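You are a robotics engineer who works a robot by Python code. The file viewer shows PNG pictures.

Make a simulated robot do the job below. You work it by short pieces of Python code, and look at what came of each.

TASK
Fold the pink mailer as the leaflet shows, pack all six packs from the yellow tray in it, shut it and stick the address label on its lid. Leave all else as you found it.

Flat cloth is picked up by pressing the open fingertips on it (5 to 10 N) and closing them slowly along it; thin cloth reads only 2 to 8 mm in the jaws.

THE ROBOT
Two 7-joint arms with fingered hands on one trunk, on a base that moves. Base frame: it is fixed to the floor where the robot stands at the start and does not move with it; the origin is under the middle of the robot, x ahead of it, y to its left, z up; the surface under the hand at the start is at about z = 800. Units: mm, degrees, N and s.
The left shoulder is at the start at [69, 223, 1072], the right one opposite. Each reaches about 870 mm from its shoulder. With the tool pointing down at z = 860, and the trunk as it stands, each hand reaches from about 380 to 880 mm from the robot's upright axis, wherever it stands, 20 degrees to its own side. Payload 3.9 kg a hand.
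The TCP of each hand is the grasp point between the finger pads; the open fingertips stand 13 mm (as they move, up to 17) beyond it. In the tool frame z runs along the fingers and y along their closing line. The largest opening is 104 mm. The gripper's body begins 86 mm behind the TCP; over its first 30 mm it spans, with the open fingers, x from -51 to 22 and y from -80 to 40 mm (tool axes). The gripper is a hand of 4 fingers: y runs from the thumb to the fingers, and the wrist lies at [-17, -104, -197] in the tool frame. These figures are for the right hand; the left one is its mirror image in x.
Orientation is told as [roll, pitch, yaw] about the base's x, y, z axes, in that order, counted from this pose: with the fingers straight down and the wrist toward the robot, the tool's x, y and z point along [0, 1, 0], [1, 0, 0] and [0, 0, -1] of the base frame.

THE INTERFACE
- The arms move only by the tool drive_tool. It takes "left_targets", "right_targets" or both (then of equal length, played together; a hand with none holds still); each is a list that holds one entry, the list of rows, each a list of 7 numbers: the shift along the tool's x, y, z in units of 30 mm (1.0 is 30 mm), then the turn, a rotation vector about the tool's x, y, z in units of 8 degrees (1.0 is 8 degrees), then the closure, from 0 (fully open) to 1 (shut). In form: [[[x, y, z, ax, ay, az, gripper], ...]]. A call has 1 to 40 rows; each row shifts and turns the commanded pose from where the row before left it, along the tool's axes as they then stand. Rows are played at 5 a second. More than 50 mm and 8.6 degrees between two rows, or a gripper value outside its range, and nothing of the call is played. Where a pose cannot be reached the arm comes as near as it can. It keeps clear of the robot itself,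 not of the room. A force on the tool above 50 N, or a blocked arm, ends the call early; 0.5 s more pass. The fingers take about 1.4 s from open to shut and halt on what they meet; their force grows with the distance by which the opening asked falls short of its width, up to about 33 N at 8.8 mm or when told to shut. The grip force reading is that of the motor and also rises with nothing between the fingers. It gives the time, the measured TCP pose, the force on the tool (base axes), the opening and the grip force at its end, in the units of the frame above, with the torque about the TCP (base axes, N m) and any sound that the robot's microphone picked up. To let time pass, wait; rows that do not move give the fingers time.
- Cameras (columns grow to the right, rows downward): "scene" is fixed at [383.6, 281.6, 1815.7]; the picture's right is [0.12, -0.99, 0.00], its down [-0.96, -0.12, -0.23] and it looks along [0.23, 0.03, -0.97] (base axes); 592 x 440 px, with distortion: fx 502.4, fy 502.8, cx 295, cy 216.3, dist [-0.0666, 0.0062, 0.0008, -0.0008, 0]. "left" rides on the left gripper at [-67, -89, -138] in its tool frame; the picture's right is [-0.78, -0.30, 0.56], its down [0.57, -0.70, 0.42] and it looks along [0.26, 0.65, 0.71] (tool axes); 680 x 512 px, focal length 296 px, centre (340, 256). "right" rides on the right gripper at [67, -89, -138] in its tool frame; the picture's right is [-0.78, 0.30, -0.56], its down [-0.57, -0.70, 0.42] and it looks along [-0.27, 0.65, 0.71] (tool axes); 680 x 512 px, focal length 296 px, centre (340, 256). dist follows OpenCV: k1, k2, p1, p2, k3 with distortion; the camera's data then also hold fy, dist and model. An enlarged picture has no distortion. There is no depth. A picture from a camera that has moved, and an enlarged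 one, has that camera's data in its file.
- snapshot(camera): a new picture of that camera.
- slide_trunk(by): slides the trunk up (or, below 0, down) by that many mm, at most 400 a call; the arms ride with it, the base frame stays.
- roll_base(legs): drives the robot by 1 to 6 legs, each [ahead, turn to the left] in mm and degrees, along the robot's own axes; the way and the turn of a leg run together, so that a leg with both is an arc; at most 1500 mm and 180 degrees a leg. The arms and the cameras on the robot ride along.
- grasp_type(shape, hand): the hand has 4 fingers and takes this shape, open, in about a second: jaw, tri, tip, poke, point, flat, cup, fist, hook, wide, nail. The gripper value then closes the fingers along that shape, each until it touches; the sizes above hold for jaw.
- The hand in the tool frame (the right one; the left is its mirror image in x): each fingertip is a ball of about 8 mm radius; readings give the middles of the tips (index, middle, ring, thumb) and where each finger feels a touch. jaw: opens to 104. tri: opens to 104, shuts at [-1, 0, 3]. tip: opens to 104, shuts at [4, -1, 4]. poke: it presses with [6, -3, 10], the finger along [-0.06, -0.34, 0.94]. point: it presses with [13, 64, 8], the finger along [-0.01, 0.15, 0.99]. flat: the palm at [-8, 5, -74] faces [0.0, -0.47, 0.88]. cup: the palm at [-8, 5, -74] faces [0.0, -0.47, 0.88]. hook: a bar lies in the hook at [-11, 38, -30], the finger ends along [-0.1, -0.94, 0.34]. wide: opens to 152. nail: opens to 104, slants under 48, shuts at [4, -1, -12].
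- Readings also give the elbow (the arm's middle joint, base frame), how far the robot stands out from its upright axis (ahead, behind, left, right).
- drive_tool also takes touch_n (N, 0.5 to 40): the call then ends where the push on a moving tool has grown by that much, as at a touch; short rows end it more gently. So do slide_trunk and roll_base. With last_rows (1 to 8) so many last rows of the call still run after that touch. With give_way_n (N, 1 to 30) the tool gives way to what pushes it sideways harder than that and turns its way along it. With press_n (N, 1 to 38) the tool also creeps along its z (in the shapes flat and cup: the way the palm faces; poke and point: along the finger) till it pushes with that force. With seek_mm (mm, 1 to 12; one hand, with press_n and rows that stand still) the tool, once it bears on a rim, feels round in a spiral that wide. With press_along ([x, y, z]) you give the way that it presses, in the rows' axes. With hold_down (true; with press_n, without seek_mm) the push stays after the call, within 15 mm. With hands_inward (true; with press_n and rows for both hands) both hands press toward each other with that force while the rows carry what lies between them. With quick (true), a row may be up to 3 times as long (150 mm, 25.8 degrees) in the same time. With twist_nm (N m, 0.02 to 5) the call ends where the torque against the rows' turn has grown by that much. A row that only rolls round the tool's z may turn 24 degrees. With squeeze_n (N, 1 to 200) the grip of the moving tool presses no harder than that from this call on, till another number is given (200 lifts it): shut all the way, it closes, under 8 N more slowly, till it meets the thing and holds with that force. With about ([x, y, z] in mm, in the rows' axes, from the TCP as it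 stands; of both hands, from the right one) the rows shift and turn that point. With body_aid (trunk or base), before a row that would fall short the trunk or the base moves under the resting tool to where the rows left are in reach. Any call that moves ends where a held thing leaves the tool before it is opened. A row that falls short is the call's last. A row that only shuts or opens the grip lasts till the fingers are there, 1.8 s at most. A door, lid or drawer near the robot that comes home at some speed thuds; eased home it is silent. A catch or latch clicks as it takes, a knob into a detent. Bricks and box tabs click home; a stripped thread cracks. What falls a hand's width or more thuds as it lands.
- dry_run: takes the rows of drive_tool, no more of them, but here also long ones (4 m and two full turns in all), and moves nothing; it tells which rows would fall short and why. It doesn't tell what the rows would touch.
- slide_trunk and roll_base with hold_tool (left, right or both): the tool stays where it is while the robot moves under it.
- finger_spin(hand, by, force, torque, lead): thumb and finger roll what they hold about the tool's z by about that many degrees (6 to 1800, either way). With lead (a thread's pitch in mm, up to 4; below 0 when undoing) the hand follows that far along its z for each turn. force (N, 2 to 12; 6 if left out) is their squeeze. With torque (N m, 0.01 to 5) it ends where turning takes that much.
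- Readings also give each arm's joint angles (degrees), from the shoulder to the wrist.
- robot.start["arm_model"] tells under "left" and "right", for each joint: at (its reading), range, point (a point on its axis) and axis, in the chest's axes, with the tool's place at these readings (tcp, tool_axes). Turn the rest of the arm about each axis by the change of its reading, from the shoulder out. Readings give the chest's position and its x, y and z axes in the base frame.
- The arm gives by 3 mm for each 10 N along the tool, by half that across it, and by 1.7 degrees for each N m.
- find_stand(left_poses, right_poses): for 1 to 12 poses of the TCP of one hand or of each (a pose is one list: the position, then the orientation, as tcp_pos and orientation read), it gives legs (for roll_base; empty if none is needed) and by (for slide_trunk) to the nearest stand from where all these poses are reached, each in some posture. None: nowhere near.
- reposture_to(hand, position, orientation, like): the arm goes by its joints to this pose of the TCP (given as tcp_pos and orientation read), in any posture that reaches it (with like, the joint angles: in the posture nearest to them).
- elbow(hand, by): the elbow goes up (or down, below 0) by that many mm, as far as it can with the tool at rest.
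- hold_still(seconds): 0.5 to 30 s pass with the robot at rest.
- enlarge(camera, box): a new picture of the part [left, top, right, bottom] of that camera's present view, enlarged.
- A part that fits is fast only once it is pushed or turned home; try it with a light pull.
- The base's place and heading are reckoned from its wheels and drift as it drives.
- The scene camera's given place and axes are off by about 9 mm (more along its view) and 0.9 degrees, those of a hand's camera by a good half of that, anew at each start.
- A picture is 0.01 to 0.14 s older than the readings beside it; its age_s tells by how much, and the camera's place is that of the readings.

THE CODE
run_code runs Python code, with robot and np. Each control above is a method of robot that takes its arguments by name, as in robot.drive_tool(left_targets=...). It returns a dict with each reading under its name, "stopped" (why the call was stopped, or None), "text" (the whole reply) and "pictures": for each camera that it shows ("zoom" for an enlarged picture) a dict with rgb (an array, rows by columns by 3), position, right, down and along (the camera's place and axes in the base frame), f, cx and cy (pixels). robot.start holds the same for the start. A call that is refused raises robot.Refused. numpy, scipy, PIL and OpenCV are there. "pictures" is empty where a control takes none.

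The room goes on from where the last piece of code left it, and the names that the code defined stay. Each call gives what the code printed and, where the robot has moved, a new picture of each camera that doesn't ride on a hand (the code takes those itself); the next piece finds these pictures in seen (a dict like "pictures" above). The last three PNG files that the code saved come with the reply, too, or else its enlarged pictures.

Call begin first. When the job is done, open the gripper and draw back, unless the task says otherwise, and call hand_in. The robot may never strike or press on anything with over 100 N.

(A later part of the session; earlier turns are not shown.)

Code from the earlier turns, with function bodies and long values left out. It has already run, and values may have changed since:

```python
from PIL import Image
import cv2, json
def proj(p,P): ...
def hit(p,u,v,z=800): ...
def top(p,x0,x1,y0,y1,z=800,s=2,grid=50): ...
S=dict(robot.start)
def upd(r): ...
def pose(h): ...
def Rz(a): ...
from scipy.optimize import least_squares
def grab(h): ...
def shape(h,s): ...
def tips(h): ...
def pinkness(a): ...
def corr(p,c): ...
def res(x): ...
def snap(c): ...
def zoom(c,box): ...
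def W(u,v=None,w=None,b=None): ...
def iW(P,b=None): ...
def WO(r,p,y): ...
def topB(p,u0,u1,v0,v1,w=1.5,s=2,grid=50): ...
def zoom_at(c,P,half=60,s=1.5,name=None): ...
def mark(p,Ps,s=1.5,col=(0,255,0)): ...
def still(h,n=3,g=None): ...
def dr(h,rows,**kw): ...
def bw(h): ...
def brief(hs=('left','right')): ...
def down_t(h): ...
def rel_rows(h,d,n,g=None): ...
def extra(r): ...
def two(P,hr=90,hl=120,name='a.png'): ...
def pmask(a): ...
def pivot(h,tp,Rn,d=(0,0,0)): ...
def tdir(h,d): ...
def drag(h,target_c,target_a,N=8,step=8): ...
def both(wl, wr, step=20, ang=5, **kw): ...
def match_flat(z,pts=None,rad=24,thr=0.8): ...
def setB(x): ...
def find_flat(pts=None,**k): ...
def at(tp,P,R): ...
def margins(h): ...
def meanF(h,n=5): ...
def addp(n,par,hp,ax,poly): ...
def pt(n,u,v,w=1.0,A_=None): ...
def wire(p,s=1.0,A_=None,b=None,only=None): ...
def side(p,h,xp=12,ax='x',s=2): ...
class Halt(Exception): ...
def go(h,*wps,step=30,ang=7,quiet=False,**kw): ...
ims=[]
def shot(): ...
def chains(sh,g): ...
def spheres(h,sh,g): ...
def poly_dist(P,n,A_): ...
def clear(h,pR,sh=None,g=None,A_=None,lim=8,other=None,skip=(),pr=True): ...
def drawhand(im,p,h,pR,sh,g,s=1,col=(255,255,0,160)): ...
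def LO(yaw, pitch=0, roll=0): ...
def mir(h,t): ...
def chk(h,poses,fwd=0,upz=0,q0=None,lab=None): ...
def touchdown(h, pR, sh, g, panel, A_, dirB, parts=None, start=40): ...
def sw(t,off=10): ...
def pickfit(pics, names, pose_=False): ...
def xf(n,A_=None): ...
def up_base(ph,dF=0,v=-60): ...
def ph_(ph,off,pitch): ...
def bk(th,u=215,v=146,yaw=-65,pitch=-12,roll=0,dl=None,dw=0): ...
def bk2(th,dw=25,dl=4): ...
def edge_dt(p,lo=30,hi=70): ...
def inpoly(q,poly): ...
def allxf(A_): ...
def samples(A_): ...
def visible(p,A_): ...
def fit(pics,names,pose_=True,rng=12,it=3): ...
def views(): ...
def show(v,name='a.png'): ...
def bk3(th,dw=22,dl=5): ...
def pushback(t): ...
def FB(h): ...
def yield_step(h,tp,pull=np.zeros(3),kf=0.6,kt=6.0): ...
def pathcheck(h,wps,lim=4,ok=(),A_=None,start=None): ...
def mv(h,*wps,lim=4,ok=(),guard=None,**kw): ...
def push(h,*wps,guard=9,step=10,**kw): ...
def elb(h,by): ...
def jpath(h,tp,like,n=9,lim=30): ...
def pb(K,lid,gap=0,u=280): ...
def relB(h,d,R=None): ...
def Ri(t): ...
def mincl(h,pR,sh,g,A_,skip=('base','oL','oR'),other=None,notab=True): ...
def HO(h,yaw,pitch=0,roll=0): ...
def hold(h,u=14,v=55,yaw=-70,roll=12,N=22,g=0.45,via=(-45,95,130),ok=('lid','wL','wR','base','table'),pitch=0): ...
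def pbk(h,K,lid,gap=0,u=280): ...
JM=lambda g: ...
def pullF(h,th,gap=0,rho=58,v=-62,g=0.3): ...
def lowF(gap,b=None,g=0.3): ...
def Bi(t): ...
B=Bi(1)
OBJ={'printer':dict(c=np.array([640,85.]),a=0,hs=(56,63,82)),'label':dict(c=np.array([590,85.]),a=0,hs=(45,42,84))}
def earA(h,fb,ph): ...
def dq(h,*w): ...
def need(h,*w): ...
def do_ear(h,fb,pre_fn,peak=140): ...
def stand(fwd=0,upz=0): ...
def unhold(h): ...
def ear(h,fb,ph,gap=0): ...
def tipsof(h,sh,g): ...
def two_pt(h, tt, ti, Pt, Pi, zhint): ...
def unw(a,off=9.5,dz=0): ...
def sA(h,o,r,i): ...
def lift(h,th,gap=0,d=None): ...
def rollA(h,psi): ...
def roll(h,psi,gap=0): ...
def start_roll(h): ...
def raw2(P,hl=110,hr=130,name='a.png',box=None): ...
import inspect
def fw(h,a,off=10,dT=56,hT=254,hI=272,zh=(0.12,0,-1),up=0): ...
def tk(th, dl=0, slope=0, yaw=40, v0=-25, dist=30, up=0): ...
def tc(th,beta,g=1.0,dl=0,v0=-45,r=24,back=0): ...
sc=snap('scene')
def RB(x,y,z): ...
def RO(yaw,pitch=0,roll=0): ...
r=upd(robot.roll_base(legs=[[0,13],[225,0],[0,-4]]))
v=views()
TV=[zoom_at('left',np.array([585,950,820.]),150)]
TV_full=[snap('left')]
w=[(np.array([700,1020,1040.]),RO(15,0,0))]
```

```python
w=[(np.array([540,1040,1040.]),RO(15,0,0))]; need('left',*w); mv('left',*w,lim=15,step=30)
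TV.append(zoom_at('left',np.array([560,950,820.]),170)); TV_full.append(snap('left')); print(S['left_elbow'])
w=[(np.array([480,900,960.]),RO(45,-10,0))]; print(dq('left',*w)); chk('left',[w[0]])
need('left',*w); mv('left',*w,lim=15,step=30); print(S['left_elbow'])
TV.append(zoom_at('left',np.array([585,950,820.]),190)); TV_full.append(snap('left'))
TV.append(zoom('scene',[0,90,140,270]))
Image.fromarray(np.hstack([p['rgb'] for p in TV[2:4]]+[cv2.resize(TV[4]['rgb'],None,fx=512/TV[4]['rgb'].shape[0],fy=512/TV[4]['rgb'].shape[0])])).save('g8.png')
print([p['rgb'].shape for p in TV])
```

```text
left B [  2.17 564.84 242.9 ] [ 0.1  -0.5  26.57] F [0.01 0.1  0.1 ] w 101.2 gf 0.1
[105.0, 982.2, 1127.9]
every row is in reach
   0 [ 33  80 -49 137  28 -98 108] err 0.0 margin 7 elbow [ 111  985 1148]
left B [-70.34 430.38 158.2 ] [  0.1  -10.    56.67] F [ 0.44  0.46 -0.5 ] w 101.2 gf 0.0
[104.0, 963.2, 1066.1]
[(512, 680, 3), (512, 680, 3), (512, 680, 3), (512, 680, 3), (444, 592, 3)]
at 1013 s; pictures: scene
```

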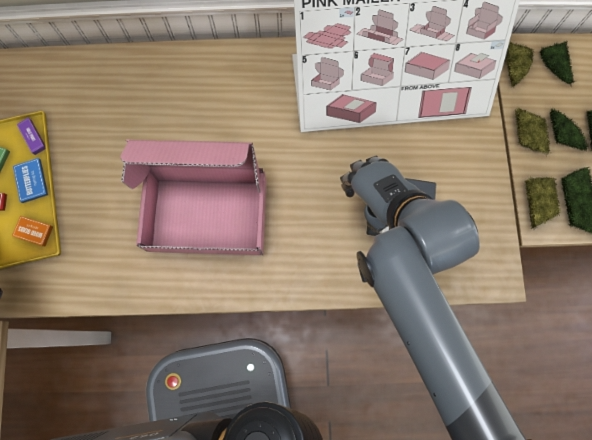

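View /workdir/runs/start0/g8.png

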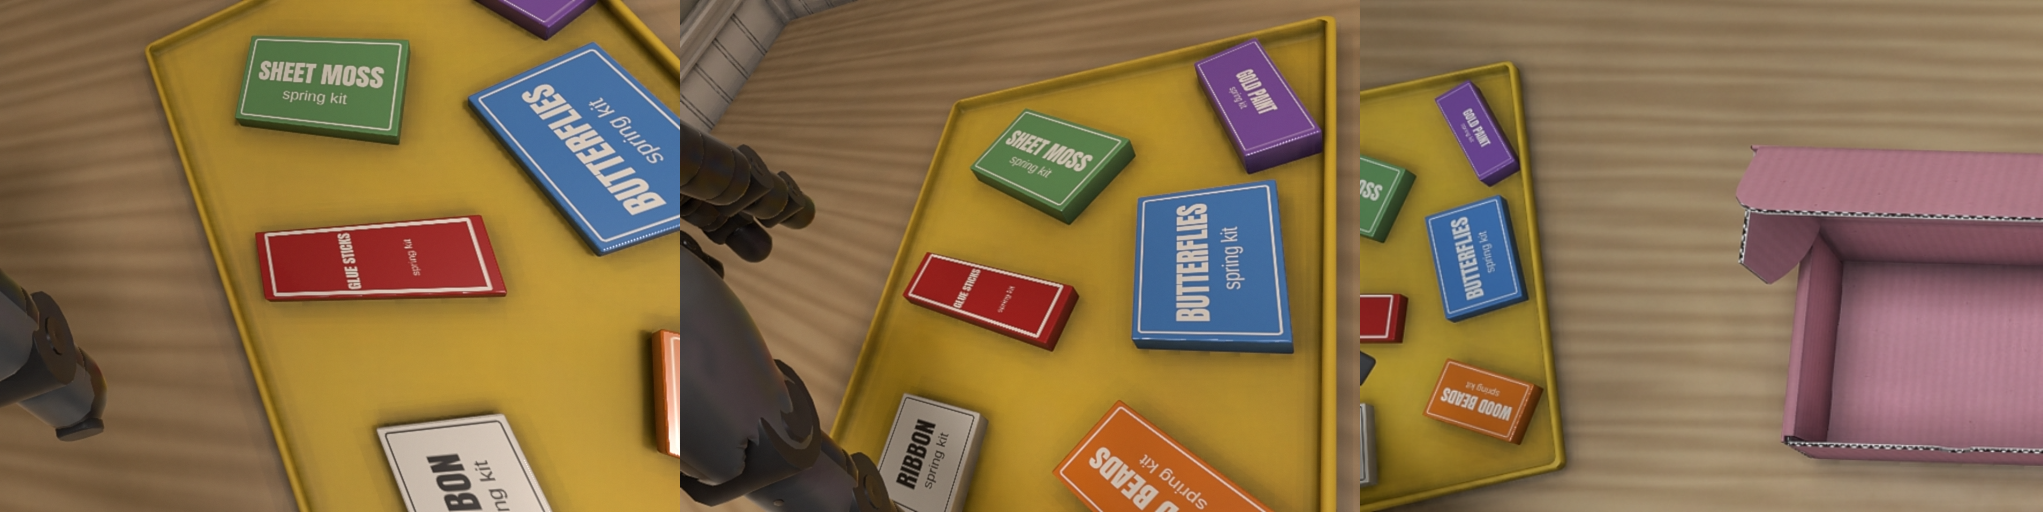

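```python
from scipy.spatial import ConvexHull
HUE={'orange':(4,16),'blue':(95,115),'purple':(125,150),'green':(42,75),'red':(172,183),'white':None}
PK={'orange':[515,865,80,68,48,22],'blue':[625,890,20,85,58,15],'purple':[725,925,35,80,30,20],'green':[675,1020,75,80,60,18],'red':[565,1000,95,90,32,18],'white':[470,975,10,60,50,18]}
PK={k:np.array(v_,float) for k,v_ in PK.items()}
ZF=802.5
def corners(x,z0=None):
    z0=ZF if z0 is None else z0
    return np.array([[x[0],x[1],z0]+Rz(x[2])@np.array([i*x[3]/2,j*x[4]/2,k*x[5]]) for k in(0,1) for i,j in((1,1),(1,-1),(-1,-1),(-1,1))])
def pmask(p,n,x,z0=None,grow=14):
    hsv=cv2.cvtColor(cv2.GaussianBlur(p['rgb'],(0,0),0.8),cv2.COLOR_RGB2HSV).astype(int); H_,S_,V_=hsv[...,0],hsv[...,1],hsv[...,2]
    if n=='white': m=(S_<75)&(V_>70)
    elif n=='red': m=((H_>=172)|(H_<=4))&(S_>150)
    else: m=(H_>=HUE[n][0])&(H_<=HUE[n][1])&(S_>(165 if n=='orange' else 60))
    xx=np.array(x,float); xx[3:5]+=2*grow; xx[5]+=6
    uv=proj(p,corners(xx,z0))
    if np.isnan(uv).any(): return None
    roi=np.zeros(m.shape,np.uint8); cv2.fillConvexPoly(roi,cv2.convexHull(uv.astype(np.int32)),1)
    m=cv2.morphologyEx((m&(roi>0)).astype(np.uint8),cv2.MORPH_OPEN,np.ones((3,3),np.uint8))
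    m=cv2.morphologyEx(m,cv2.MORPH_CLOSE,np.ones((9,9),np.uint8))
    cs,_=cv2.findContours(m,cv2.RETR_EXTERNAL,cv2.CHAIN_APPROX_NONE)
    if not cs: return None
    c=max(cs,key=cv2.contourArea)
    if cv2.contourArea(c)<300: return None
    c=c[:,0,:].astype(float); h_,w_=m.shape
    return c[(c[:,0]>2)&(c[:,1]>2)&(c[:,0]<w_-3)&(c[:,1]<h_-3)][::3]
def sdist(p,x,c,z0=None):
    e=ConvexHull(proj(p,corners(x,z0))).equations
    return ((c@e[:,:2].T+e[:,2]).max(1)+0.5)*np.linalg.norm(p['position']-[x[0],x[1],820])/p['f']
def fitpack(n,pics,free=(0,1,2,3,4,5),x=None,z0=None,grow=(22,8,5)):
    x=np.array(PK[n] if x is None else x,float); fr=list(free)
    for gr in grow:
        C=[(p,pmask(p,n,x,z0,gr)) for p in pics]; C=[(p,c) for p,c in C if c is not None and len(c)>8]
        def f(y):
            xx=x.copy(); xx[fr]=y; return np.concatenate([sdist(p,xx,c,z0) for p,c in C])
        s=least_squares(f,x[fr],loss='soft_l1',f_scale=0.7); x[fr]=s.x
    print(n,x.round(1),'views',len(C),'rms %.2f'%np.sqrt(np.mean(s.fun**2))); return x
def pwire(p,packs):
    im=p['rgb'].copy()
    for x,z0 in packs:
        uv=proj(p,corners(x,z0))
        if np.isnan(uv).any(): continue
        for i,j in[(0,1),(1,2),(2,3),(3,0),(4,5),(5,6),(6,7),(7,4),(0,4),(1,5),(2,6),(3,7)]:
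            cv2.line(im,tuple((uv[i]*8).astype(int).tolist()),tuple((uv[j]*8).astype(int).tolist()),(0,255,255),1,cv2.LINE_AA,3)
    return cv2.resize(im,(680,512)) if im.shape[:2]!=(512,680) else im
for n in PK: PK[n]=fitpack(n,TV[:4] if n!='white' else [TV[0],TV[2],TV_full[0]])
ims=[pwire(p,[(x,None) for x in PK.values()]) for p in TV+[TV_full[0]]]
Image.fromarray(np.vstack([np.hstack(ims[:3]),np.hstack(ims[3:6])])).save('g9.png')
```

```text
Traceback (most recent call last):
  File "code179", line 45, in <module>
    for n in PK: PK[n]=fitpack(n,TV[:4] if n!='white' else [TV[0],TV[2],TV_full[0]])
                       ~~~~~~~^^^^^^^^^^^^^^^^^^^^^^^^^^^^^^^^^^^^^^^^^^^^^^^^^^^^^^
  File "code179", line 35, in fitpack
    s=least_squares(f,x[fr],loss='soft_l1',f_scale=0.7); x[fr]=s.x
  File "code179", line 34, in f
    xx=x.copy(); xx[fr]=y; return np.concatenate([sdist(p,xx,c,z0) for p,c in C])
                                                  ~~~~~^^^^^^^^^^^
  File "code179", line 27, in sdist
    e=ConvexHull(proj(p,corners(x,z0))).equations
      ~~~~~~~~~~^^^^^^^^^^^^^^^^^^^^^^^
ValueError: Points cannot contain NaN
at 1013 s; pictures: none, as the robot has not moved
```

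```python
def pj(p,P):
    d=np.asarray(P,float)-p['position']; z=np.maximum(d@p['along'],1)
    return np.stack([p['cx']+p['f']*(d@p['right'])/z,p['cy']+p.get('fy',p['f'])*(d@p['down'])/z],-1)
def sdist(p,x,c,z0=None):
    e=ConvexHull(pj(p,corners(x,z0))).equations
    return ((c@e[:,:2].T+e[:,2]).max(1)+0.5)*np.linalg.norm(p['position']-[x[0],x[1],820])/p['f']
src=inspect.getsource(pmask).replace('proj(','pj(')+'\n'+inspect.getsource(pwire).replace('proj(','pj('); exec(src)
PK={'orange':[515,865,80,68,48,22],'blue':[625,890,20,85,58,15],'purple':[725,925,35,80,30,20],'green':[675,1020,75,80,60,18],'red':[565,1000,95,90,32,18],'white':[470,975,10,60,50,18]}
PK={k:np.array(v_,float) for k,v_ in PK.items()}
for n in PK: PK[n]=fitpack(n,TV[:4] if n!='white' else [TV[0],TV[2],TV_full[0]])
ims=[pwire(p,[(x,None) for x in PK.values()]) for p in TV+[TV_full[0]]]
Image.fromarray(np.vstack([np.hstack(ims[:3]),np.hstack(ims[3:6])])).save('g9.png')
```

```text
orange [509.7 836.   80.   68.   42.7  20.6] views 3 rms 4.62
blue [617.5 868.5  24.8  81.6  54.8  13.9] views 4 rms 8.48
purple [718.  889.4  40.1  78.7  25.1  14.5] views 4 rms 2.19
green [662.5 985.9  78.7  74.1  53.3  10.8] views 4 rms 2.17
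red [561.1 969.2  96.   99.9  28.2   6.1] views 3 rms 2.93
white [463.9 935.6 106.4  47.2  57.1  15.3] views 3 rms 0.77
at 1013 s; pictures: none, as the robot has not moved
```

View /workdir/runs/start0/g9.png

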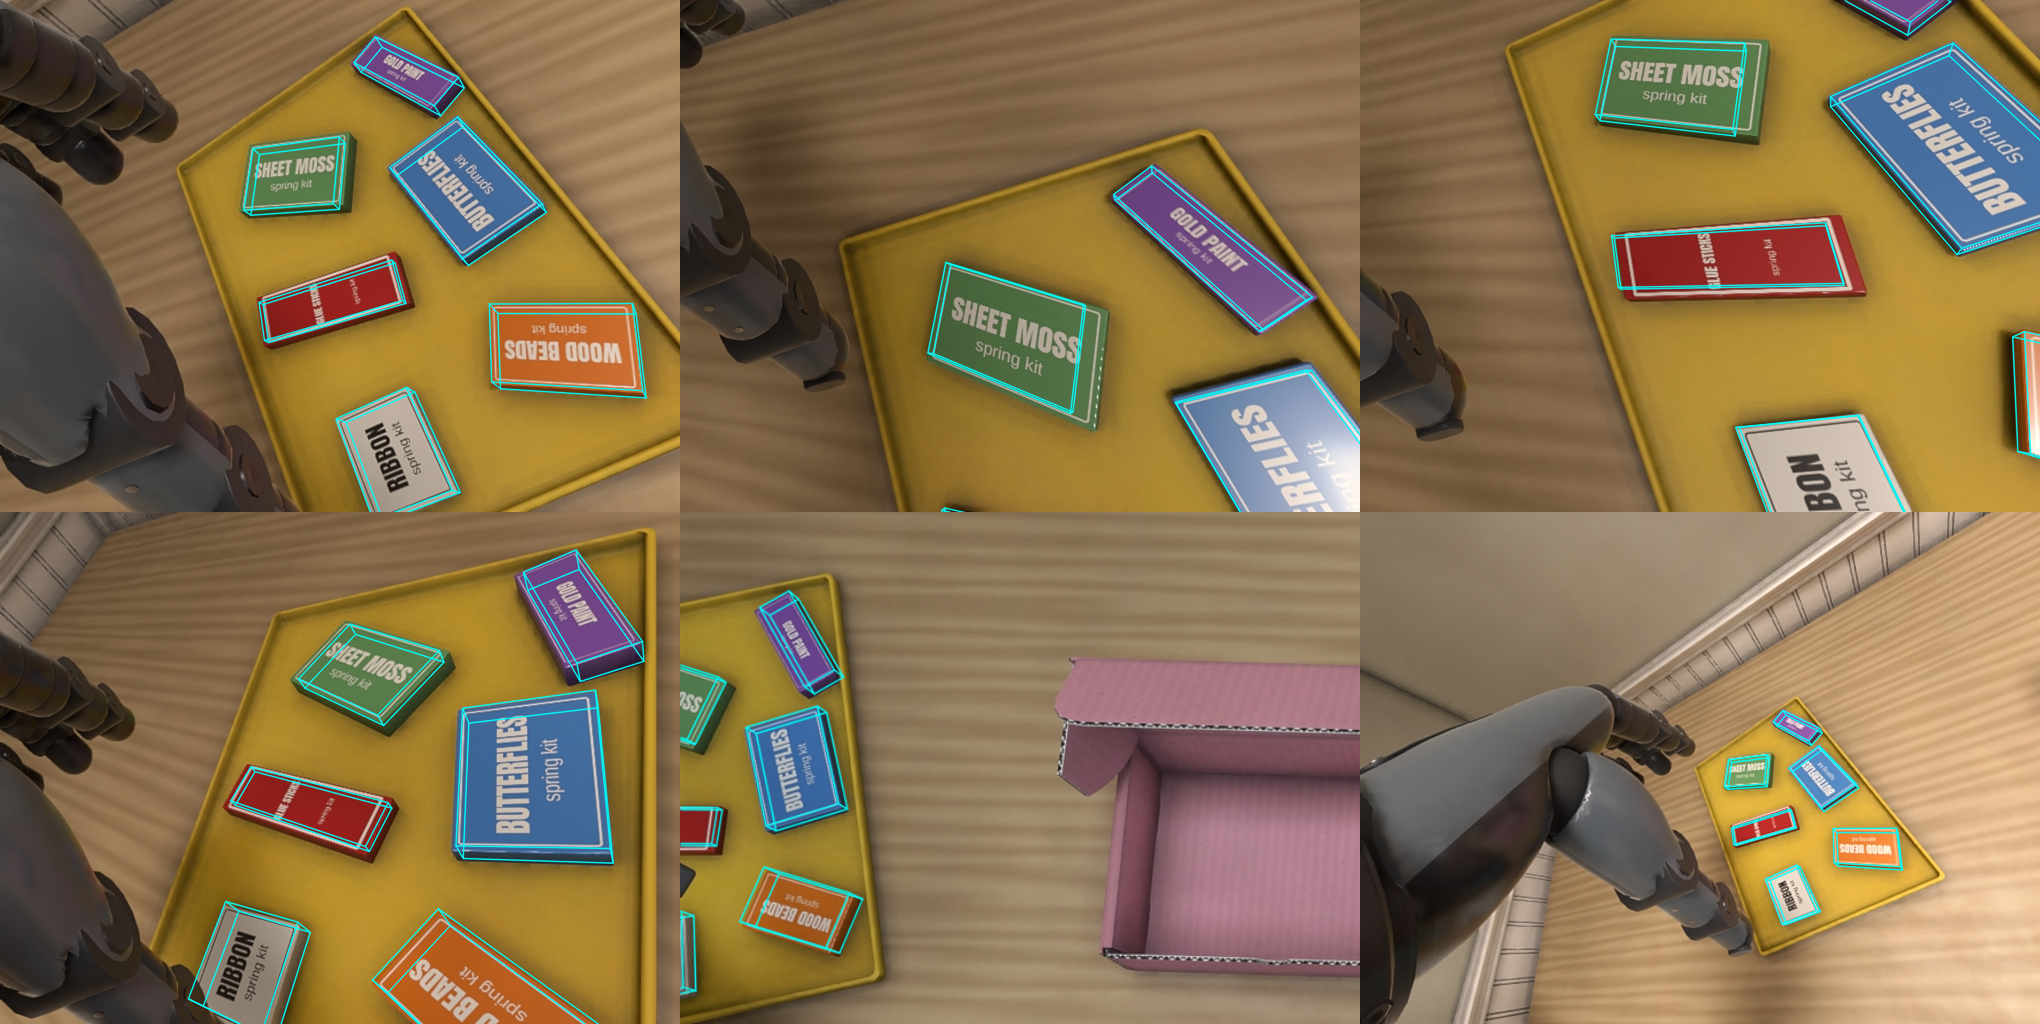

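```python
def pmask(p,n,x,z0=None,grow=14):
    hsv=cv2.cvtColor(cv2.GaussianBlur(p['rgb'],(0,0),0.8),cv2.COLOR_RGB2HSV).astype(int); H_,S_,V_=hsv[...,0],hsv[...,1],hsv[...,2]
    wh=(S_<75)&(V_>70)
    if n=='white': m=wh
    elif n=='red': m=((H_>=172)|(H_<=4))&(S_>150)
    else: m=(H_>=HUE[n][0])&(H_<=HUE[n][1])&(S_>(165 if n=='orange' else 45))
    xx=np.array(x,float); xx[3:5]+=2*grow; xx[5]+=6
    roi=np.zeros(m.shape,np.uint8); cv2.fillConvexPoly(roi,cv2.convexHull(np.clip(pj(p,corners(xx,z0)),-3000,3000).astype(np.int32)),1)
    m=cv2.morphologyEx(((m|wh)&(roi>0)).astype(np.uint8),cv2.MORPH_CLOSE,np.ones((7,7),np.uint8))
    m=cv2.morphologyEx(m,cv2.MORPH_OPEN,np.ones((3,3),np.uint8))
    cs,_=cv2.findContours(m,cv2.RETR_EXTERNAL,cv2.CHAIN_APPROX_NONE)
    if not cs: return None
    c=max(cs,key=cv2.contourArea)
    if cv2.contourArea(c)<300: return None
    m=np.zeros_like(m); cv2.fillConvexPoly(m,cv2.convexHull(c),1)
    c=cv2.findContours(m,cv2.RETR_EXTERNAL,cv2.CHAIN_APPROX_NONE)[0][0][:,0,:].astype(float); h_,w_=m.shape
    return c[(c[:,0]>3)&(c[:,1]>3)&(c[:,0]<w_-4)&(c[:,1]<h_-4)][::3]
PK['white'][2:5]=[16.4,57,47]
use={'orange':[0,3],'blue':[0,2,3],'purple':[0,1,3],'green':[0,1,2,3],'red':[0,2,3],'white':[0,2]}
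for n in PK: PK[n]=fitpack(n,[TV[i] for i in use[n]]+([TV_full[0]] if n=='white' else [TV[4]] if n=='orange' else []),grow=(12,10,8,6))
ims=[pwire(p,[(x,None) for x in PK.values()]) for p in TV+[TV_full[0]]]
Image.fromarray(np.vstack([np.hstack(ims[:3]),np.hstack(ims[3:6])])).save('h1.png')
```

```text
orange [509.5 836.3  80.3  69.   43.9  17.9] views 3 rms 1.21
blue [617.  868.6  25.   82.   56.5  16.7] views 3 rms 1.50
purple [717.7 889.2  39.7  79.5  27.9  15.9] views 3 rms 1.86
green [660.7 980.4  78.4  83.5  54.7  14.7] views 4 rms 1.81
red [559.3 964.1  97.  101.2  32.1  14.6] views 3 rms 1.55
white [463.8 935.3  16.3  57.8  48.4  15.6] views 3 rms 1.19
at 1013 s; pictures: none, as the robot has not moved
```

View /workdir/runs/start0/h1.png

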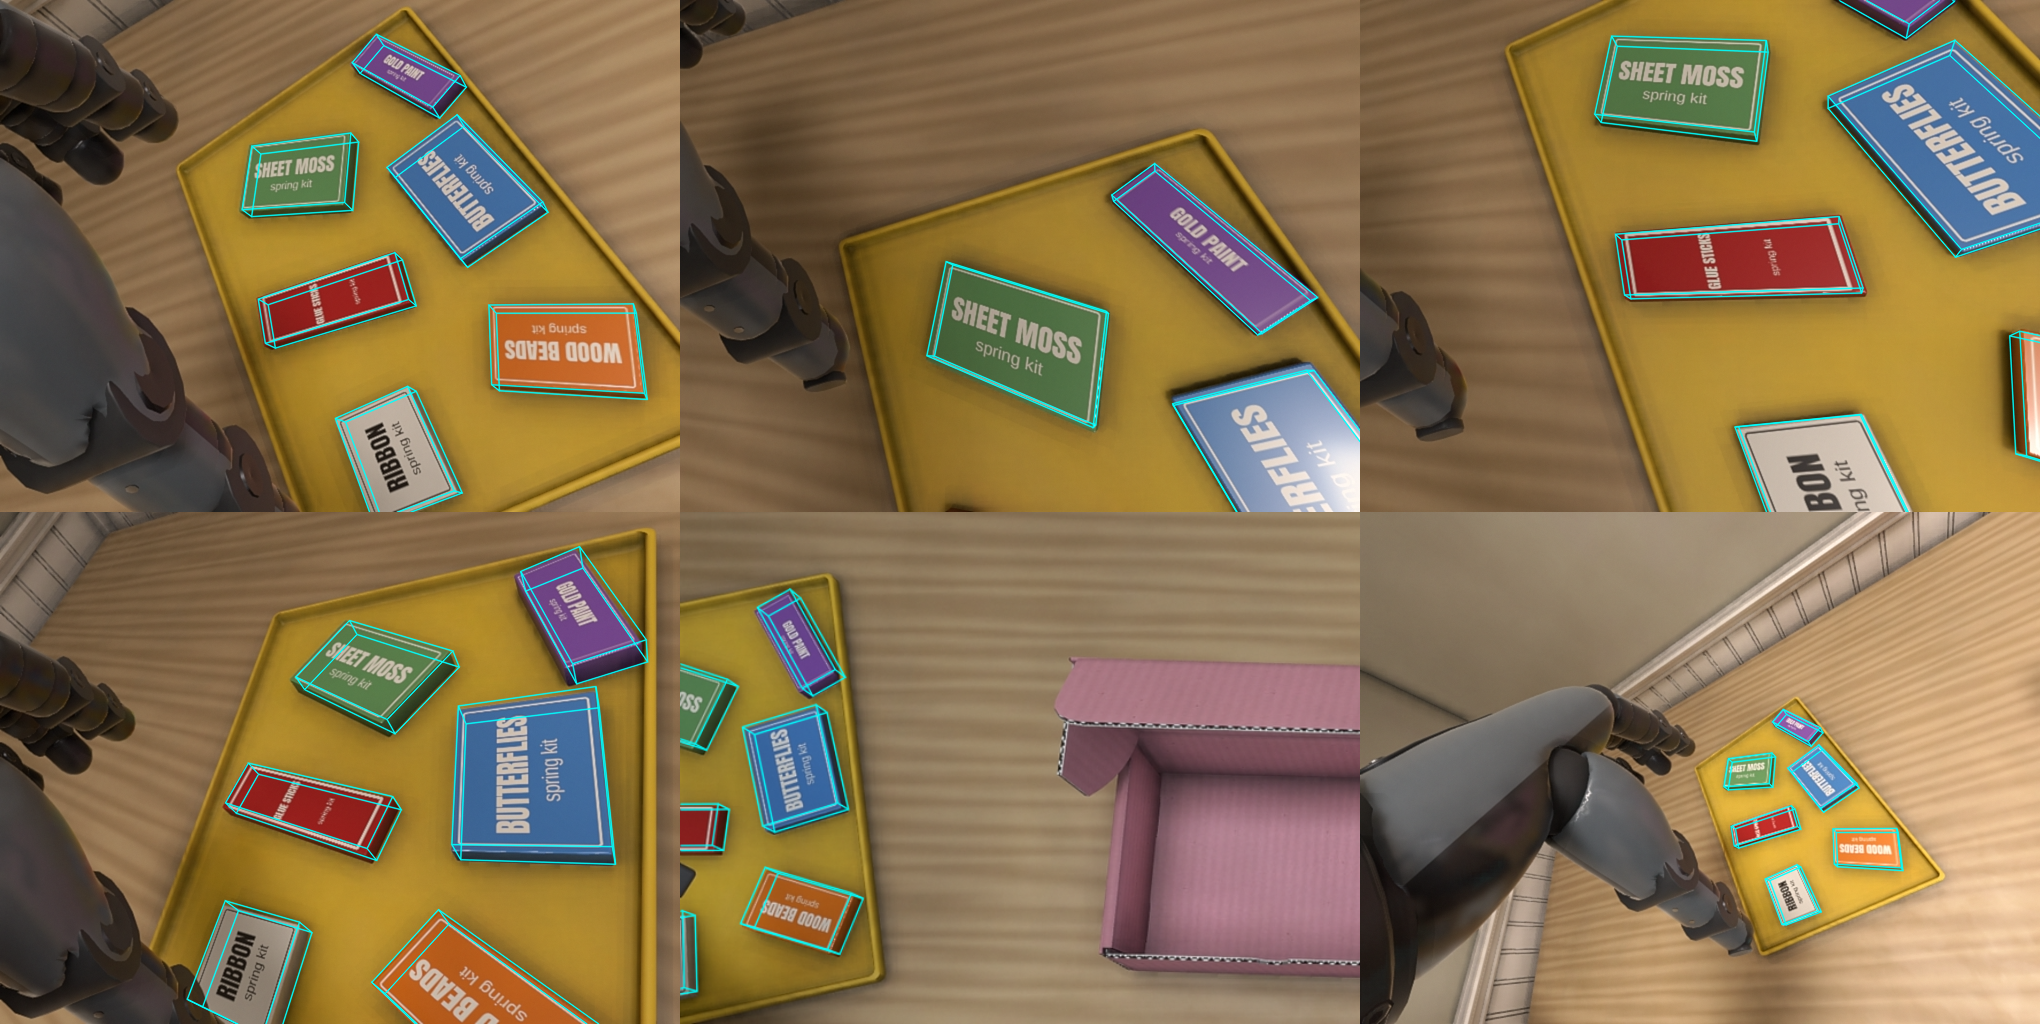

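```python
def tri3(obs):
    M=np.zeros((3,3)); b=np.zeros(3)
    for p,(u,v_) in obs:
        d=p['along']+p['right']*(u-p['cx'])/p['f']+p['down']*(v_-p['cy'])/p['f']; d/=np.linalg.norm(d); Q=np.eye(3)-np.outer(d,d); M+=Q; b+=Q@p['position']
    return np.linalg.solve(M,b)
c1=tri3([(TV[0],(406,8)),(TV[1],(525,130)),(TV[3],(651,17))]); c2=tri3([(TV[0],(178,168)),(TV[1],(160,242)),(TV[2],(146,48)),(TV[3],(274,103))])
print(c1.round(1),c2.round(1))
zr=(c1[2]+c2[2])/2
c3=hit(TV_full[0],400,443,zr); c4=hit(TV_full[0],585,365,zr); print(c3.round(),c4.round(), hit(TV[4],178,404,zr).round())
for n,obs in {'purple':[(0,(377,37)),(1,(474,165)),(3,(577,39))],'green':[(0,(351,132)),(1,(428,311)),(2,(409,39)),(3,(451,137))],'blue':[(0,(457,116)),(2,(594,42)),(3,(597,179))],'red':[(0,(397,252)),(2,(481,214)),(3,(391,278))]}.items():
    print(n,tri3([(TV[i],uv) for i,uv in obs]).round(1))
im=top(TV_full[0],400,820,760,1080,z=819,s=2.4,grid=50); im.save('h2.png')
```

```text
[777.2 879.8 810.4] [ 700.5 1090.5  813.3]
[395. 986. 812.] [470. 771. 812.] [467. 764. 812.]
purple [756.5 904.3 815.7]
green [678.5 933.  819.5]
blue [666.5 860.4 815.7]
red [581.2 914.5 821.4]
at 1013 s; pictures: h2.png
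```

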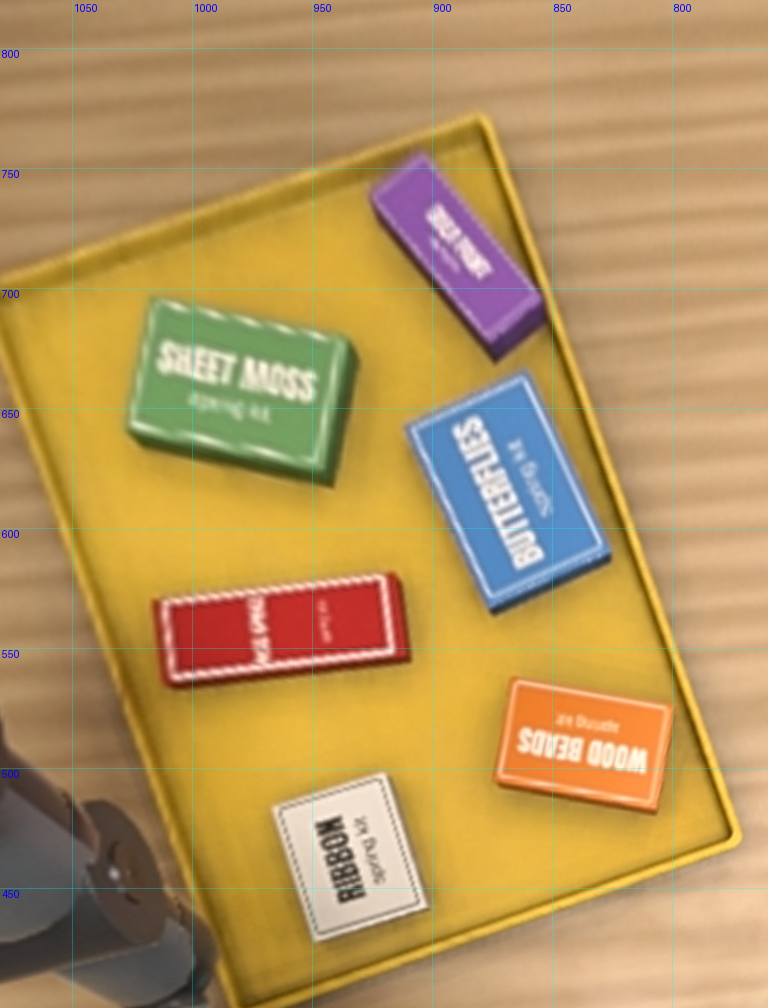

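```python
TR={'c':np.array([586.,931.5]),'a':19.5}
OBJ.pop('tray',None)
for k,(du,dv,hs) in {'rimF':(-162,0,(2,113,14)),'rimB':(162,0,(2,113,14)),'rimL':(0,112,(163,2,14)),'rimR':(0,-112,(163,2,14))}.items():
    OBJ[k]={'c':W(du,dv,0,TR)[:2],'a':19.5,'hs':hs}
for n,x in PK.items(): OBJ[n]={'c':x[:2].copy(),'a':x[2],'hs':(x[3]/2,x[4]/2,x[5]+4)}
def gfor(wd): return float(np.clip((104-wd)/104,0,1))
# name: (yaw world, gripped size, shape, offset of the pack centre along tool x)
GR={'green':(PK['green'][2]-90,PK['green'][4],'jaw',7),'orange':(PK['orange'][2]-90,PK['orange'][4],'jaw',7),'purple':(PK['purple'][2]-90,PK['purple'][4],'tri',2),
    'blue':(PK['blue'][2],PK['blue'][3],'tri',1),'white':(PK['white'][2],PK['white'][3],'tri',1),'red':(PK['red'][2]-90,PK['red'][4],'jaw',7)}
def gpose(n,up=0,gap=12,pitch=0,along=0,shift=0):
    yaw,wd,sh,ox=GR[n]; R=LO(yaw-B['a'],pitch,0); x=PK[n]
    p,R=at(np.array([ox+along,shift,3.5]),np.array([x[0],x[1],811.5+up]),R); return (p,R,gfor(wd+gap))
gone=[]
for n in('green','orange','purple','blue','white','red'):
    q=gpose(n); o=clear('left',q[:2],GR[n][2],q[2],lim=10,pr=False)
    print(n,round(GR[n][0]),{k:round(d) for k,d in o.items() if k[1] not in gone+['table']}); gone.append(n)
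    print('   ',dq('left',gpose(n,90),q)[:200])
chk('left',[gpose(n)[:2] for n in GR],lab=list(GR))
chk('left',[(W(-85,200,125),LO(-10)),(W(-80,45,125),LO(0)),(W(0,45,17),LO(0)),(W(-80,-50,125),LO(0)),(W(0,-50,17),LO(0))])
```

```text
green -12 {('index2', 'green'): 5, ('middle2', 'green'): 6, ('ring2', 'green'): 6, ('thumb2', 'green'): 6}
    every row is in reach
orange -10 {('index2', 'rimR'): 5, ('index2', 'orange'): 5, ('middle2', 'orange'): 6, ('ring2', 'orange'): 6, ('thumb2', 'orange'): 6}
    every row is in reach
purple -50 {('index1', 'rimR'): 9, ('index2', 'rimR'): -8, ('middle1', 'rimR'): 7, ('middle2', 'rimR'): -6, ('index2', 'purple'): 6, ('middle2', 'purple'): 6, ('thumb2', 'purple'): 6}
    left hand would fall short: row 19, 20 (row 19: the arm is stretched; short by 10.0 mm and 0.0 degrees; the last pose is in reach with the trunk moved by -50.0 mm; with body_aid the robot looks for a 
blue 25 {('index2', 'blue'): 5, ('middle2', 'blue'): 6, ('thumb2', 'blue'): 5}
    every row is in reach
white 16 {('thumb2', 'rimF'): -6, ('index2', 'white'): 5, ('middle2', 'white'): 6, ('thumb2', 'white'): 5}
    every row is in reach
red 7 {('index2', 'red'): 6, ('middle2', 'red'): 6, ('ring2', 'red'): 6, ('thumb2', 'red'): 6}
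    every row is in reach
   green [ 42  51 -42  70  73 -48 -14] err 0.0 margin 67 elbow [ 221  932 1066]
   orange [ 11  66 -37 121  41 -48  27] err 0.0 margin 23 elbow [  74  959 1059]
   purple [ 67  25 -39  21  91 -67 -74] err 5.6 margin 19 elbow [ 353  823 1113]
   blue [109 -20 147  84 -62 -32 -58] err 0.0 margin 0 elbow [ 380  598 1214]
   white [ 105  -11  142  108  -42  -60 -100] err 0.0 margin 5 elbow [ 393  648 1218]
   red [ 94 -12 127  86 -47 -61 -86] err 0.0 margin 11 elbow [ 393  662 1169]
   0 [ 10  27 -35 139  13 -94  30] err 0.0 margin 5 elbow [125 828 926]
   1 [ 56  32 -75 130  24 -97  88] err 0.0 margin 14 elbow [ 307  853 1056]
   2 [ 52  27 -80 105  18 -78  84] err 0.0 margin 37 elbow [ 303  832 1030]
   3 [ 88  21 -92 119  44 -86 112] err 0.0 margin 25 elbow [ 386  772 1186]
   4 [ 65  12 -89  93  25 -78  94] err 0.0 margin 35 elbow [ 356  756 1062]
at 1013 s; pictures: scene
```

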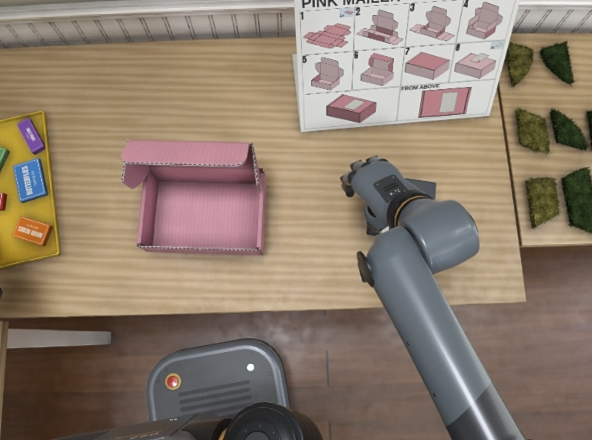

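```python
GR['white']=(PK['white'][2]-90,PK['white'][4],'tri',1)
def elbow_ok():
    e=np.array(S['left_elbow']); print('   elbow',e.round())
def pick(n,sq=10,gap=12,**kw):
    sh=GR[n][2]
    q=gpose(n,85,gap,**kw); need('left',q,gpose(n,0,gap,**kw))
    mv('left',q,lim=10,step=30,quiet=True); elbow_ok()
    if S['left_shape']!=sh: shape('left',sh); dr('left',still('left',4,q[2]))
    mv('left',gpose(n,28,gap,**kw),lim=5,step=20,quiet=True)
    z=zoom_at('left',np.r_[PK[n][:2],815],130); Image.fromarray(np.hstack([z['rgb'],pwire(z,[(PK[n],None)])])).save('pk_%s.png'%n)
    print(n,'tips',S['left_fingertips'],S['left_width'])
def grab(n,sq=10,gap=12,**kw):
    r=go('left',gpose(n,-4,gap,**kw),touch_n=3,step=4,quiet=True); p,R=pose('left'); zt=tips('left')[:,2]
    print('tips z',zt.round(1),S['left_touch'] if r['stopped'] else 'no touch')
    if zt[[0,3]].min()>815: raise Halt('touched high')
    if r['stopped']: go('left',(p+[0,0,1.5],R),step=3,quiet=True)
    F0=meanF('left'); r=dr('left',still('left',5,1.0),squeeze_n=sq); bw('left'); print(S['left_touch'])
    p,R=pose('left'); HELD.update(n=n,z=p[2],w=S['left_width'],p=p,R=R)
    go('left',(p+[0,0,25],R),step=8,quiet=True); go('left',(p+[0,0,100],R),step=25)
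    print('weight N',(np.array(meanF('left'))-F0).round(2),'width',S['left_width']); OBJ.pop(n,None)
HELD={}
pick('green')
```

```text
   elbow [ 214.  948. 1100.]
green tips [[-12.0, 41.6, 3.9], [11.0, 42.0, 4.0], [33.6, 40.5, 1.1], [0.2, -41.6, 3.5]] 66.8
at 1017 s; pictures: scene, pk_green.png
```

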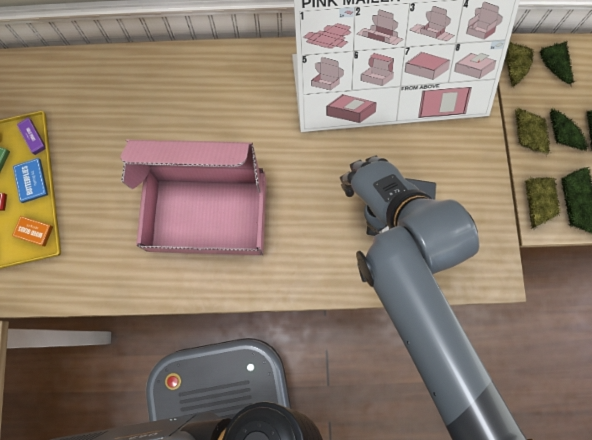

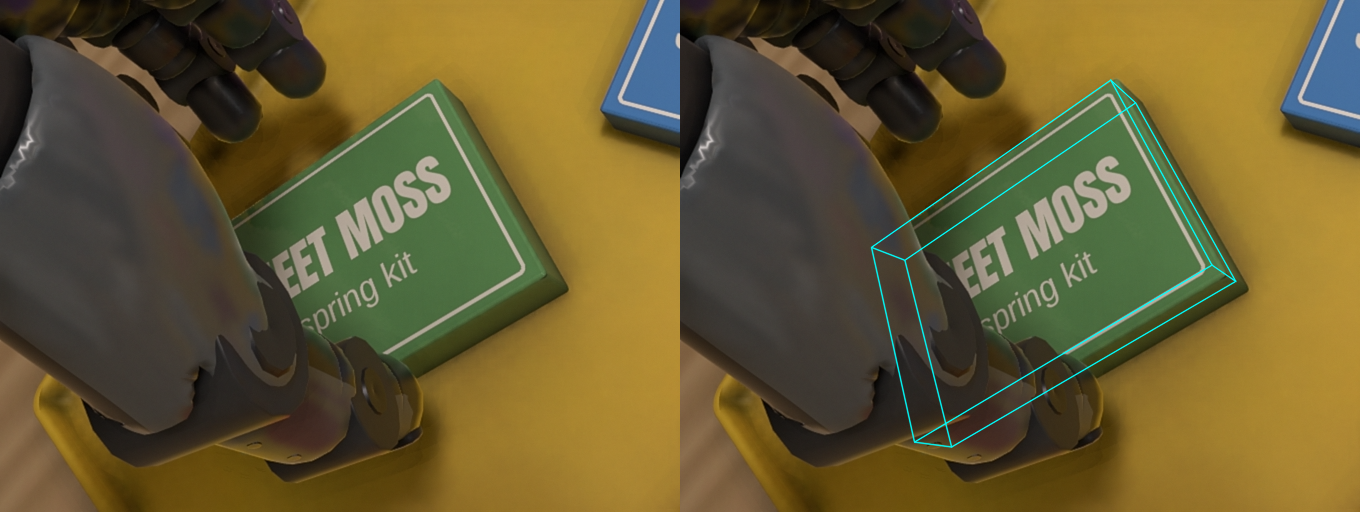

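```python
grab('green')
z=snap('left'); z2=zoom_at('left',np.r_[PK['purple'][:2],815],90)
Image.fromarray(np.hstack([z['rgb'],pwire(z2,[(PK['purple'],None),(PK['blue'],None)])])).save('h3.png')
```

```text
STOPPED stopped in row 8 (left hand): the force on the tool changed by as much as was asked; the commanded pose now lies on the row's line, as far along as the tool got
tips z [811.8 811.8 814.6 812. ] [None, [11.2, 40.6, 13.9], None, None]
left B [115.67 488.19  16.9 ] [ -0.    -0.1  -16.83] F [ 0.43  0.36 -1.6 ] w 51.4 gf 10.1
[[-9.6, 27.0, 4.4], [10.3, 27.5, 4.2], [32.6, 26.7, 0.6], [-0.3, -29.6, 3.4]]
left B [116.3  487.33 116.6 ] [  0.    -0.1  -16.93] F [-0.38  0.23  0.4 ] w 51.3 gf 10.2
weight N [-0.1   0.01 -0.48] width 51.3
at 1025 s; pictures: scene, h3.png
```

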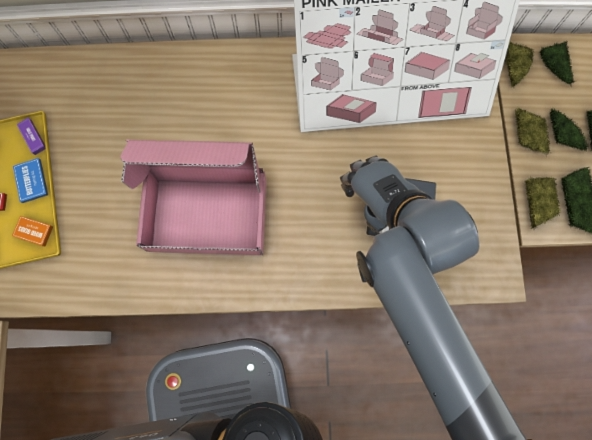

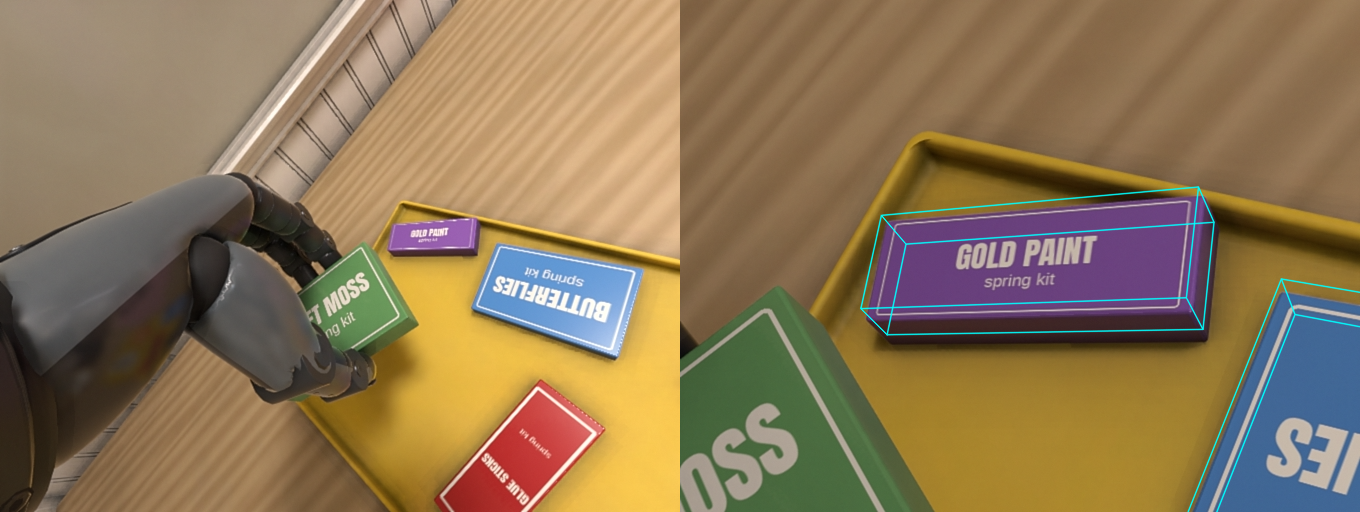

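```python
STACK={}
def carry(u,v,wtop=112,yaw=0):
    n=HELD['n']; vt=v-GR[n][3]
    w=[(W(-30,270,135),LO(-28)),(W(-68,150,135),LO(-28)),(W(-62,max(vt,20),130),LO(-15)),(W(u,vt,wtop),LO(yaw))]
    need('left',*w,(W(u,vt,18),LO(yaw)))
    for q in w:
        mv('left',q,lim=6,step=30,quiet=True); e=np.array(S['left_elbow'])
        if e[2]<990 and e[1]>830 and e[0]<330: print('low elbow',e); elb('left',60)
    bw('left'); print(S['left_elbow'])
def put(u,v,wbase,yaw=0,opn=12):
    n=HELD['n']; vt=v-GR[n][3]; dz=HELD['z']-803.5   # TCP above the pack's underside
    mv('left',(W(u,vt,wbase+dz+12),LO(yaw)),lim=2,guard=4,step=15,quiet=True)
    r=go('left',(W(u,vt,wbase+dz-9),LO(yaw)),touch_n=2.5,step=3)
    if not r['stopped']: raise Halt('no floor')
    p,R=pose('left'); print('underside w',round(p[2]-800-dz,1))
    g=gfor(GR[n][1]+opn); g0=gfor(GR[n][1]-2)
    dr('left',[[0,0,0,0,0,0,x] for x in np.linspace(g0,g,3)]+still('left',2,g),squeeze_n=200); bw('left')
    STACK[n]=(u,v,p[2]-800-dz)
    push('left',(p+[0,0,25],R),guard=4,step=10,quiet=True); b=iW(p)
    mv('left',(W(b[0],b[1],112),R),(W(-62,max(b[1],20),130),LO(-15)),lim=2,step=25,quiet=True)
def back_to_tray():
    for q in [(W(-68,150,135),LO(-28)),(W(-30,270,135),LO(-28))]:
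        mv('left',q,lim=6,step=30,quiet=True); e=np.array(S['left_elbow'])
        if e[2]<990 and e[1]>830 and e[0]<330: print('low elbow',e); elb('left',60)
carry(2,50)
v=views(); fit(v,['F','K','lid'],rng=4); show(v,'h4.png')
```

```text
left B [  2.49  42.52 112.1 ] [0.3  0.3  0.37] F [-1.08  0.3   0.7 ] w 51.3 gf 9.7
[304.6, 816.1, 1017.8]
{'F': 86.7, 'K': 87.6, 'lid': 3.8} [585. 477.] 5.31 med px 0.78
at 1032 s; pictures: scene, h4.png
```

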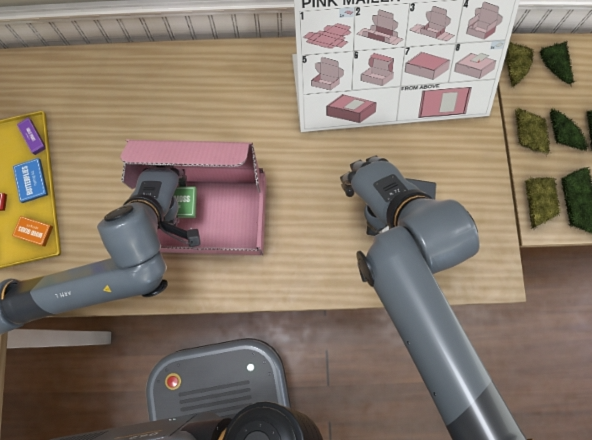

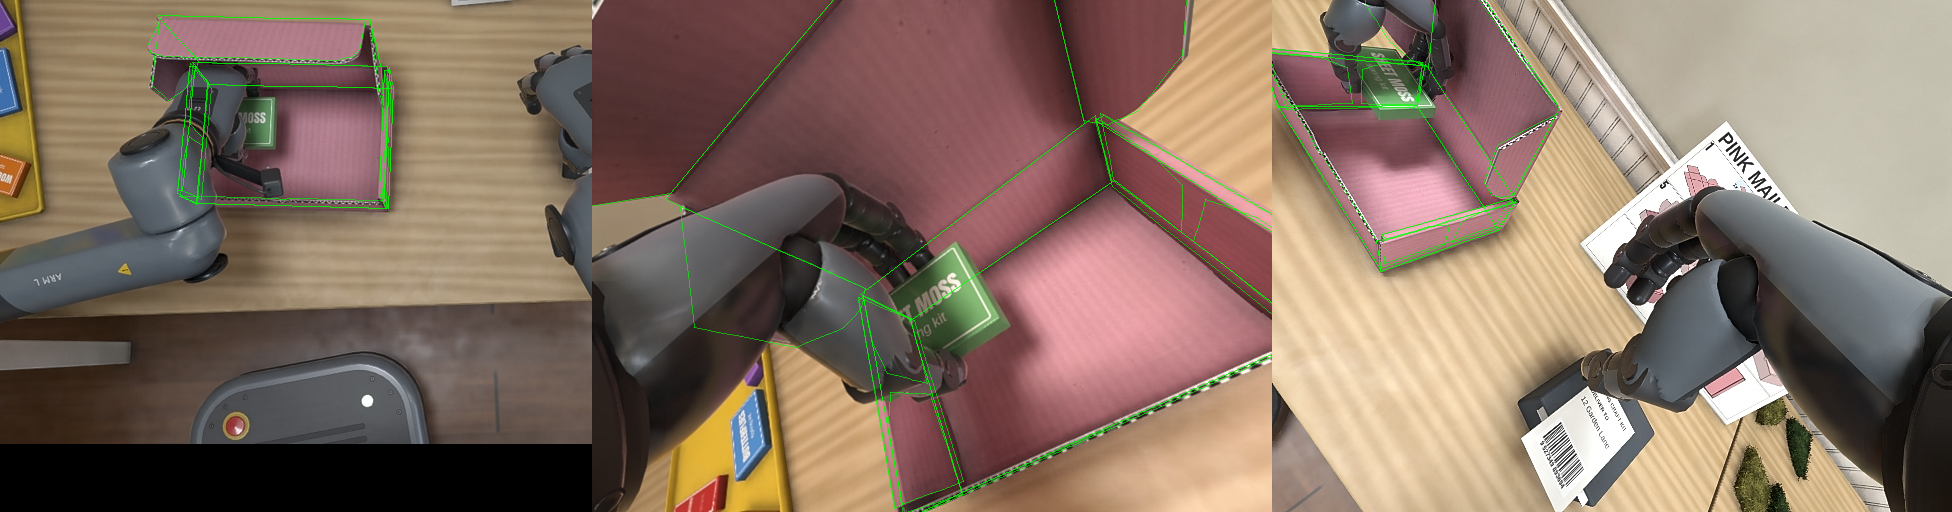

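```python
put(2,50,3)
v=views(); show(v,'h5.png')
back_to_tray()
pick('orange',along=-4)
```

```text
STOPPED stopped in row 6 (left hand): the force on the tool changed by as much as was asked; the commanded pose now lies on the row's line, as far along as the tool got
left B [ 1.79 43.49 16.2 ] [-0.1  -0.1   0.09] F [-1.19  0.21  1.3 ] w 51.5 gf 9.7
underside w 2.8
left B [ 2.   43.58 15.9 ] [ 0.   -0.1   0.09] F [-0.15  0.52 -0.2 ] w 67.2 gf 0.1
   elbow [  75.  980. 1126.]
orange tips [[-9.7, 34.8, 3.9], [11.8, 35.4, 3.9], [32.9, 36.3, -0.2], [0.4, -37.1, 3.2]] 55.2
at 1047 s; pictures: scene, h5.png, pk_orange.png
```

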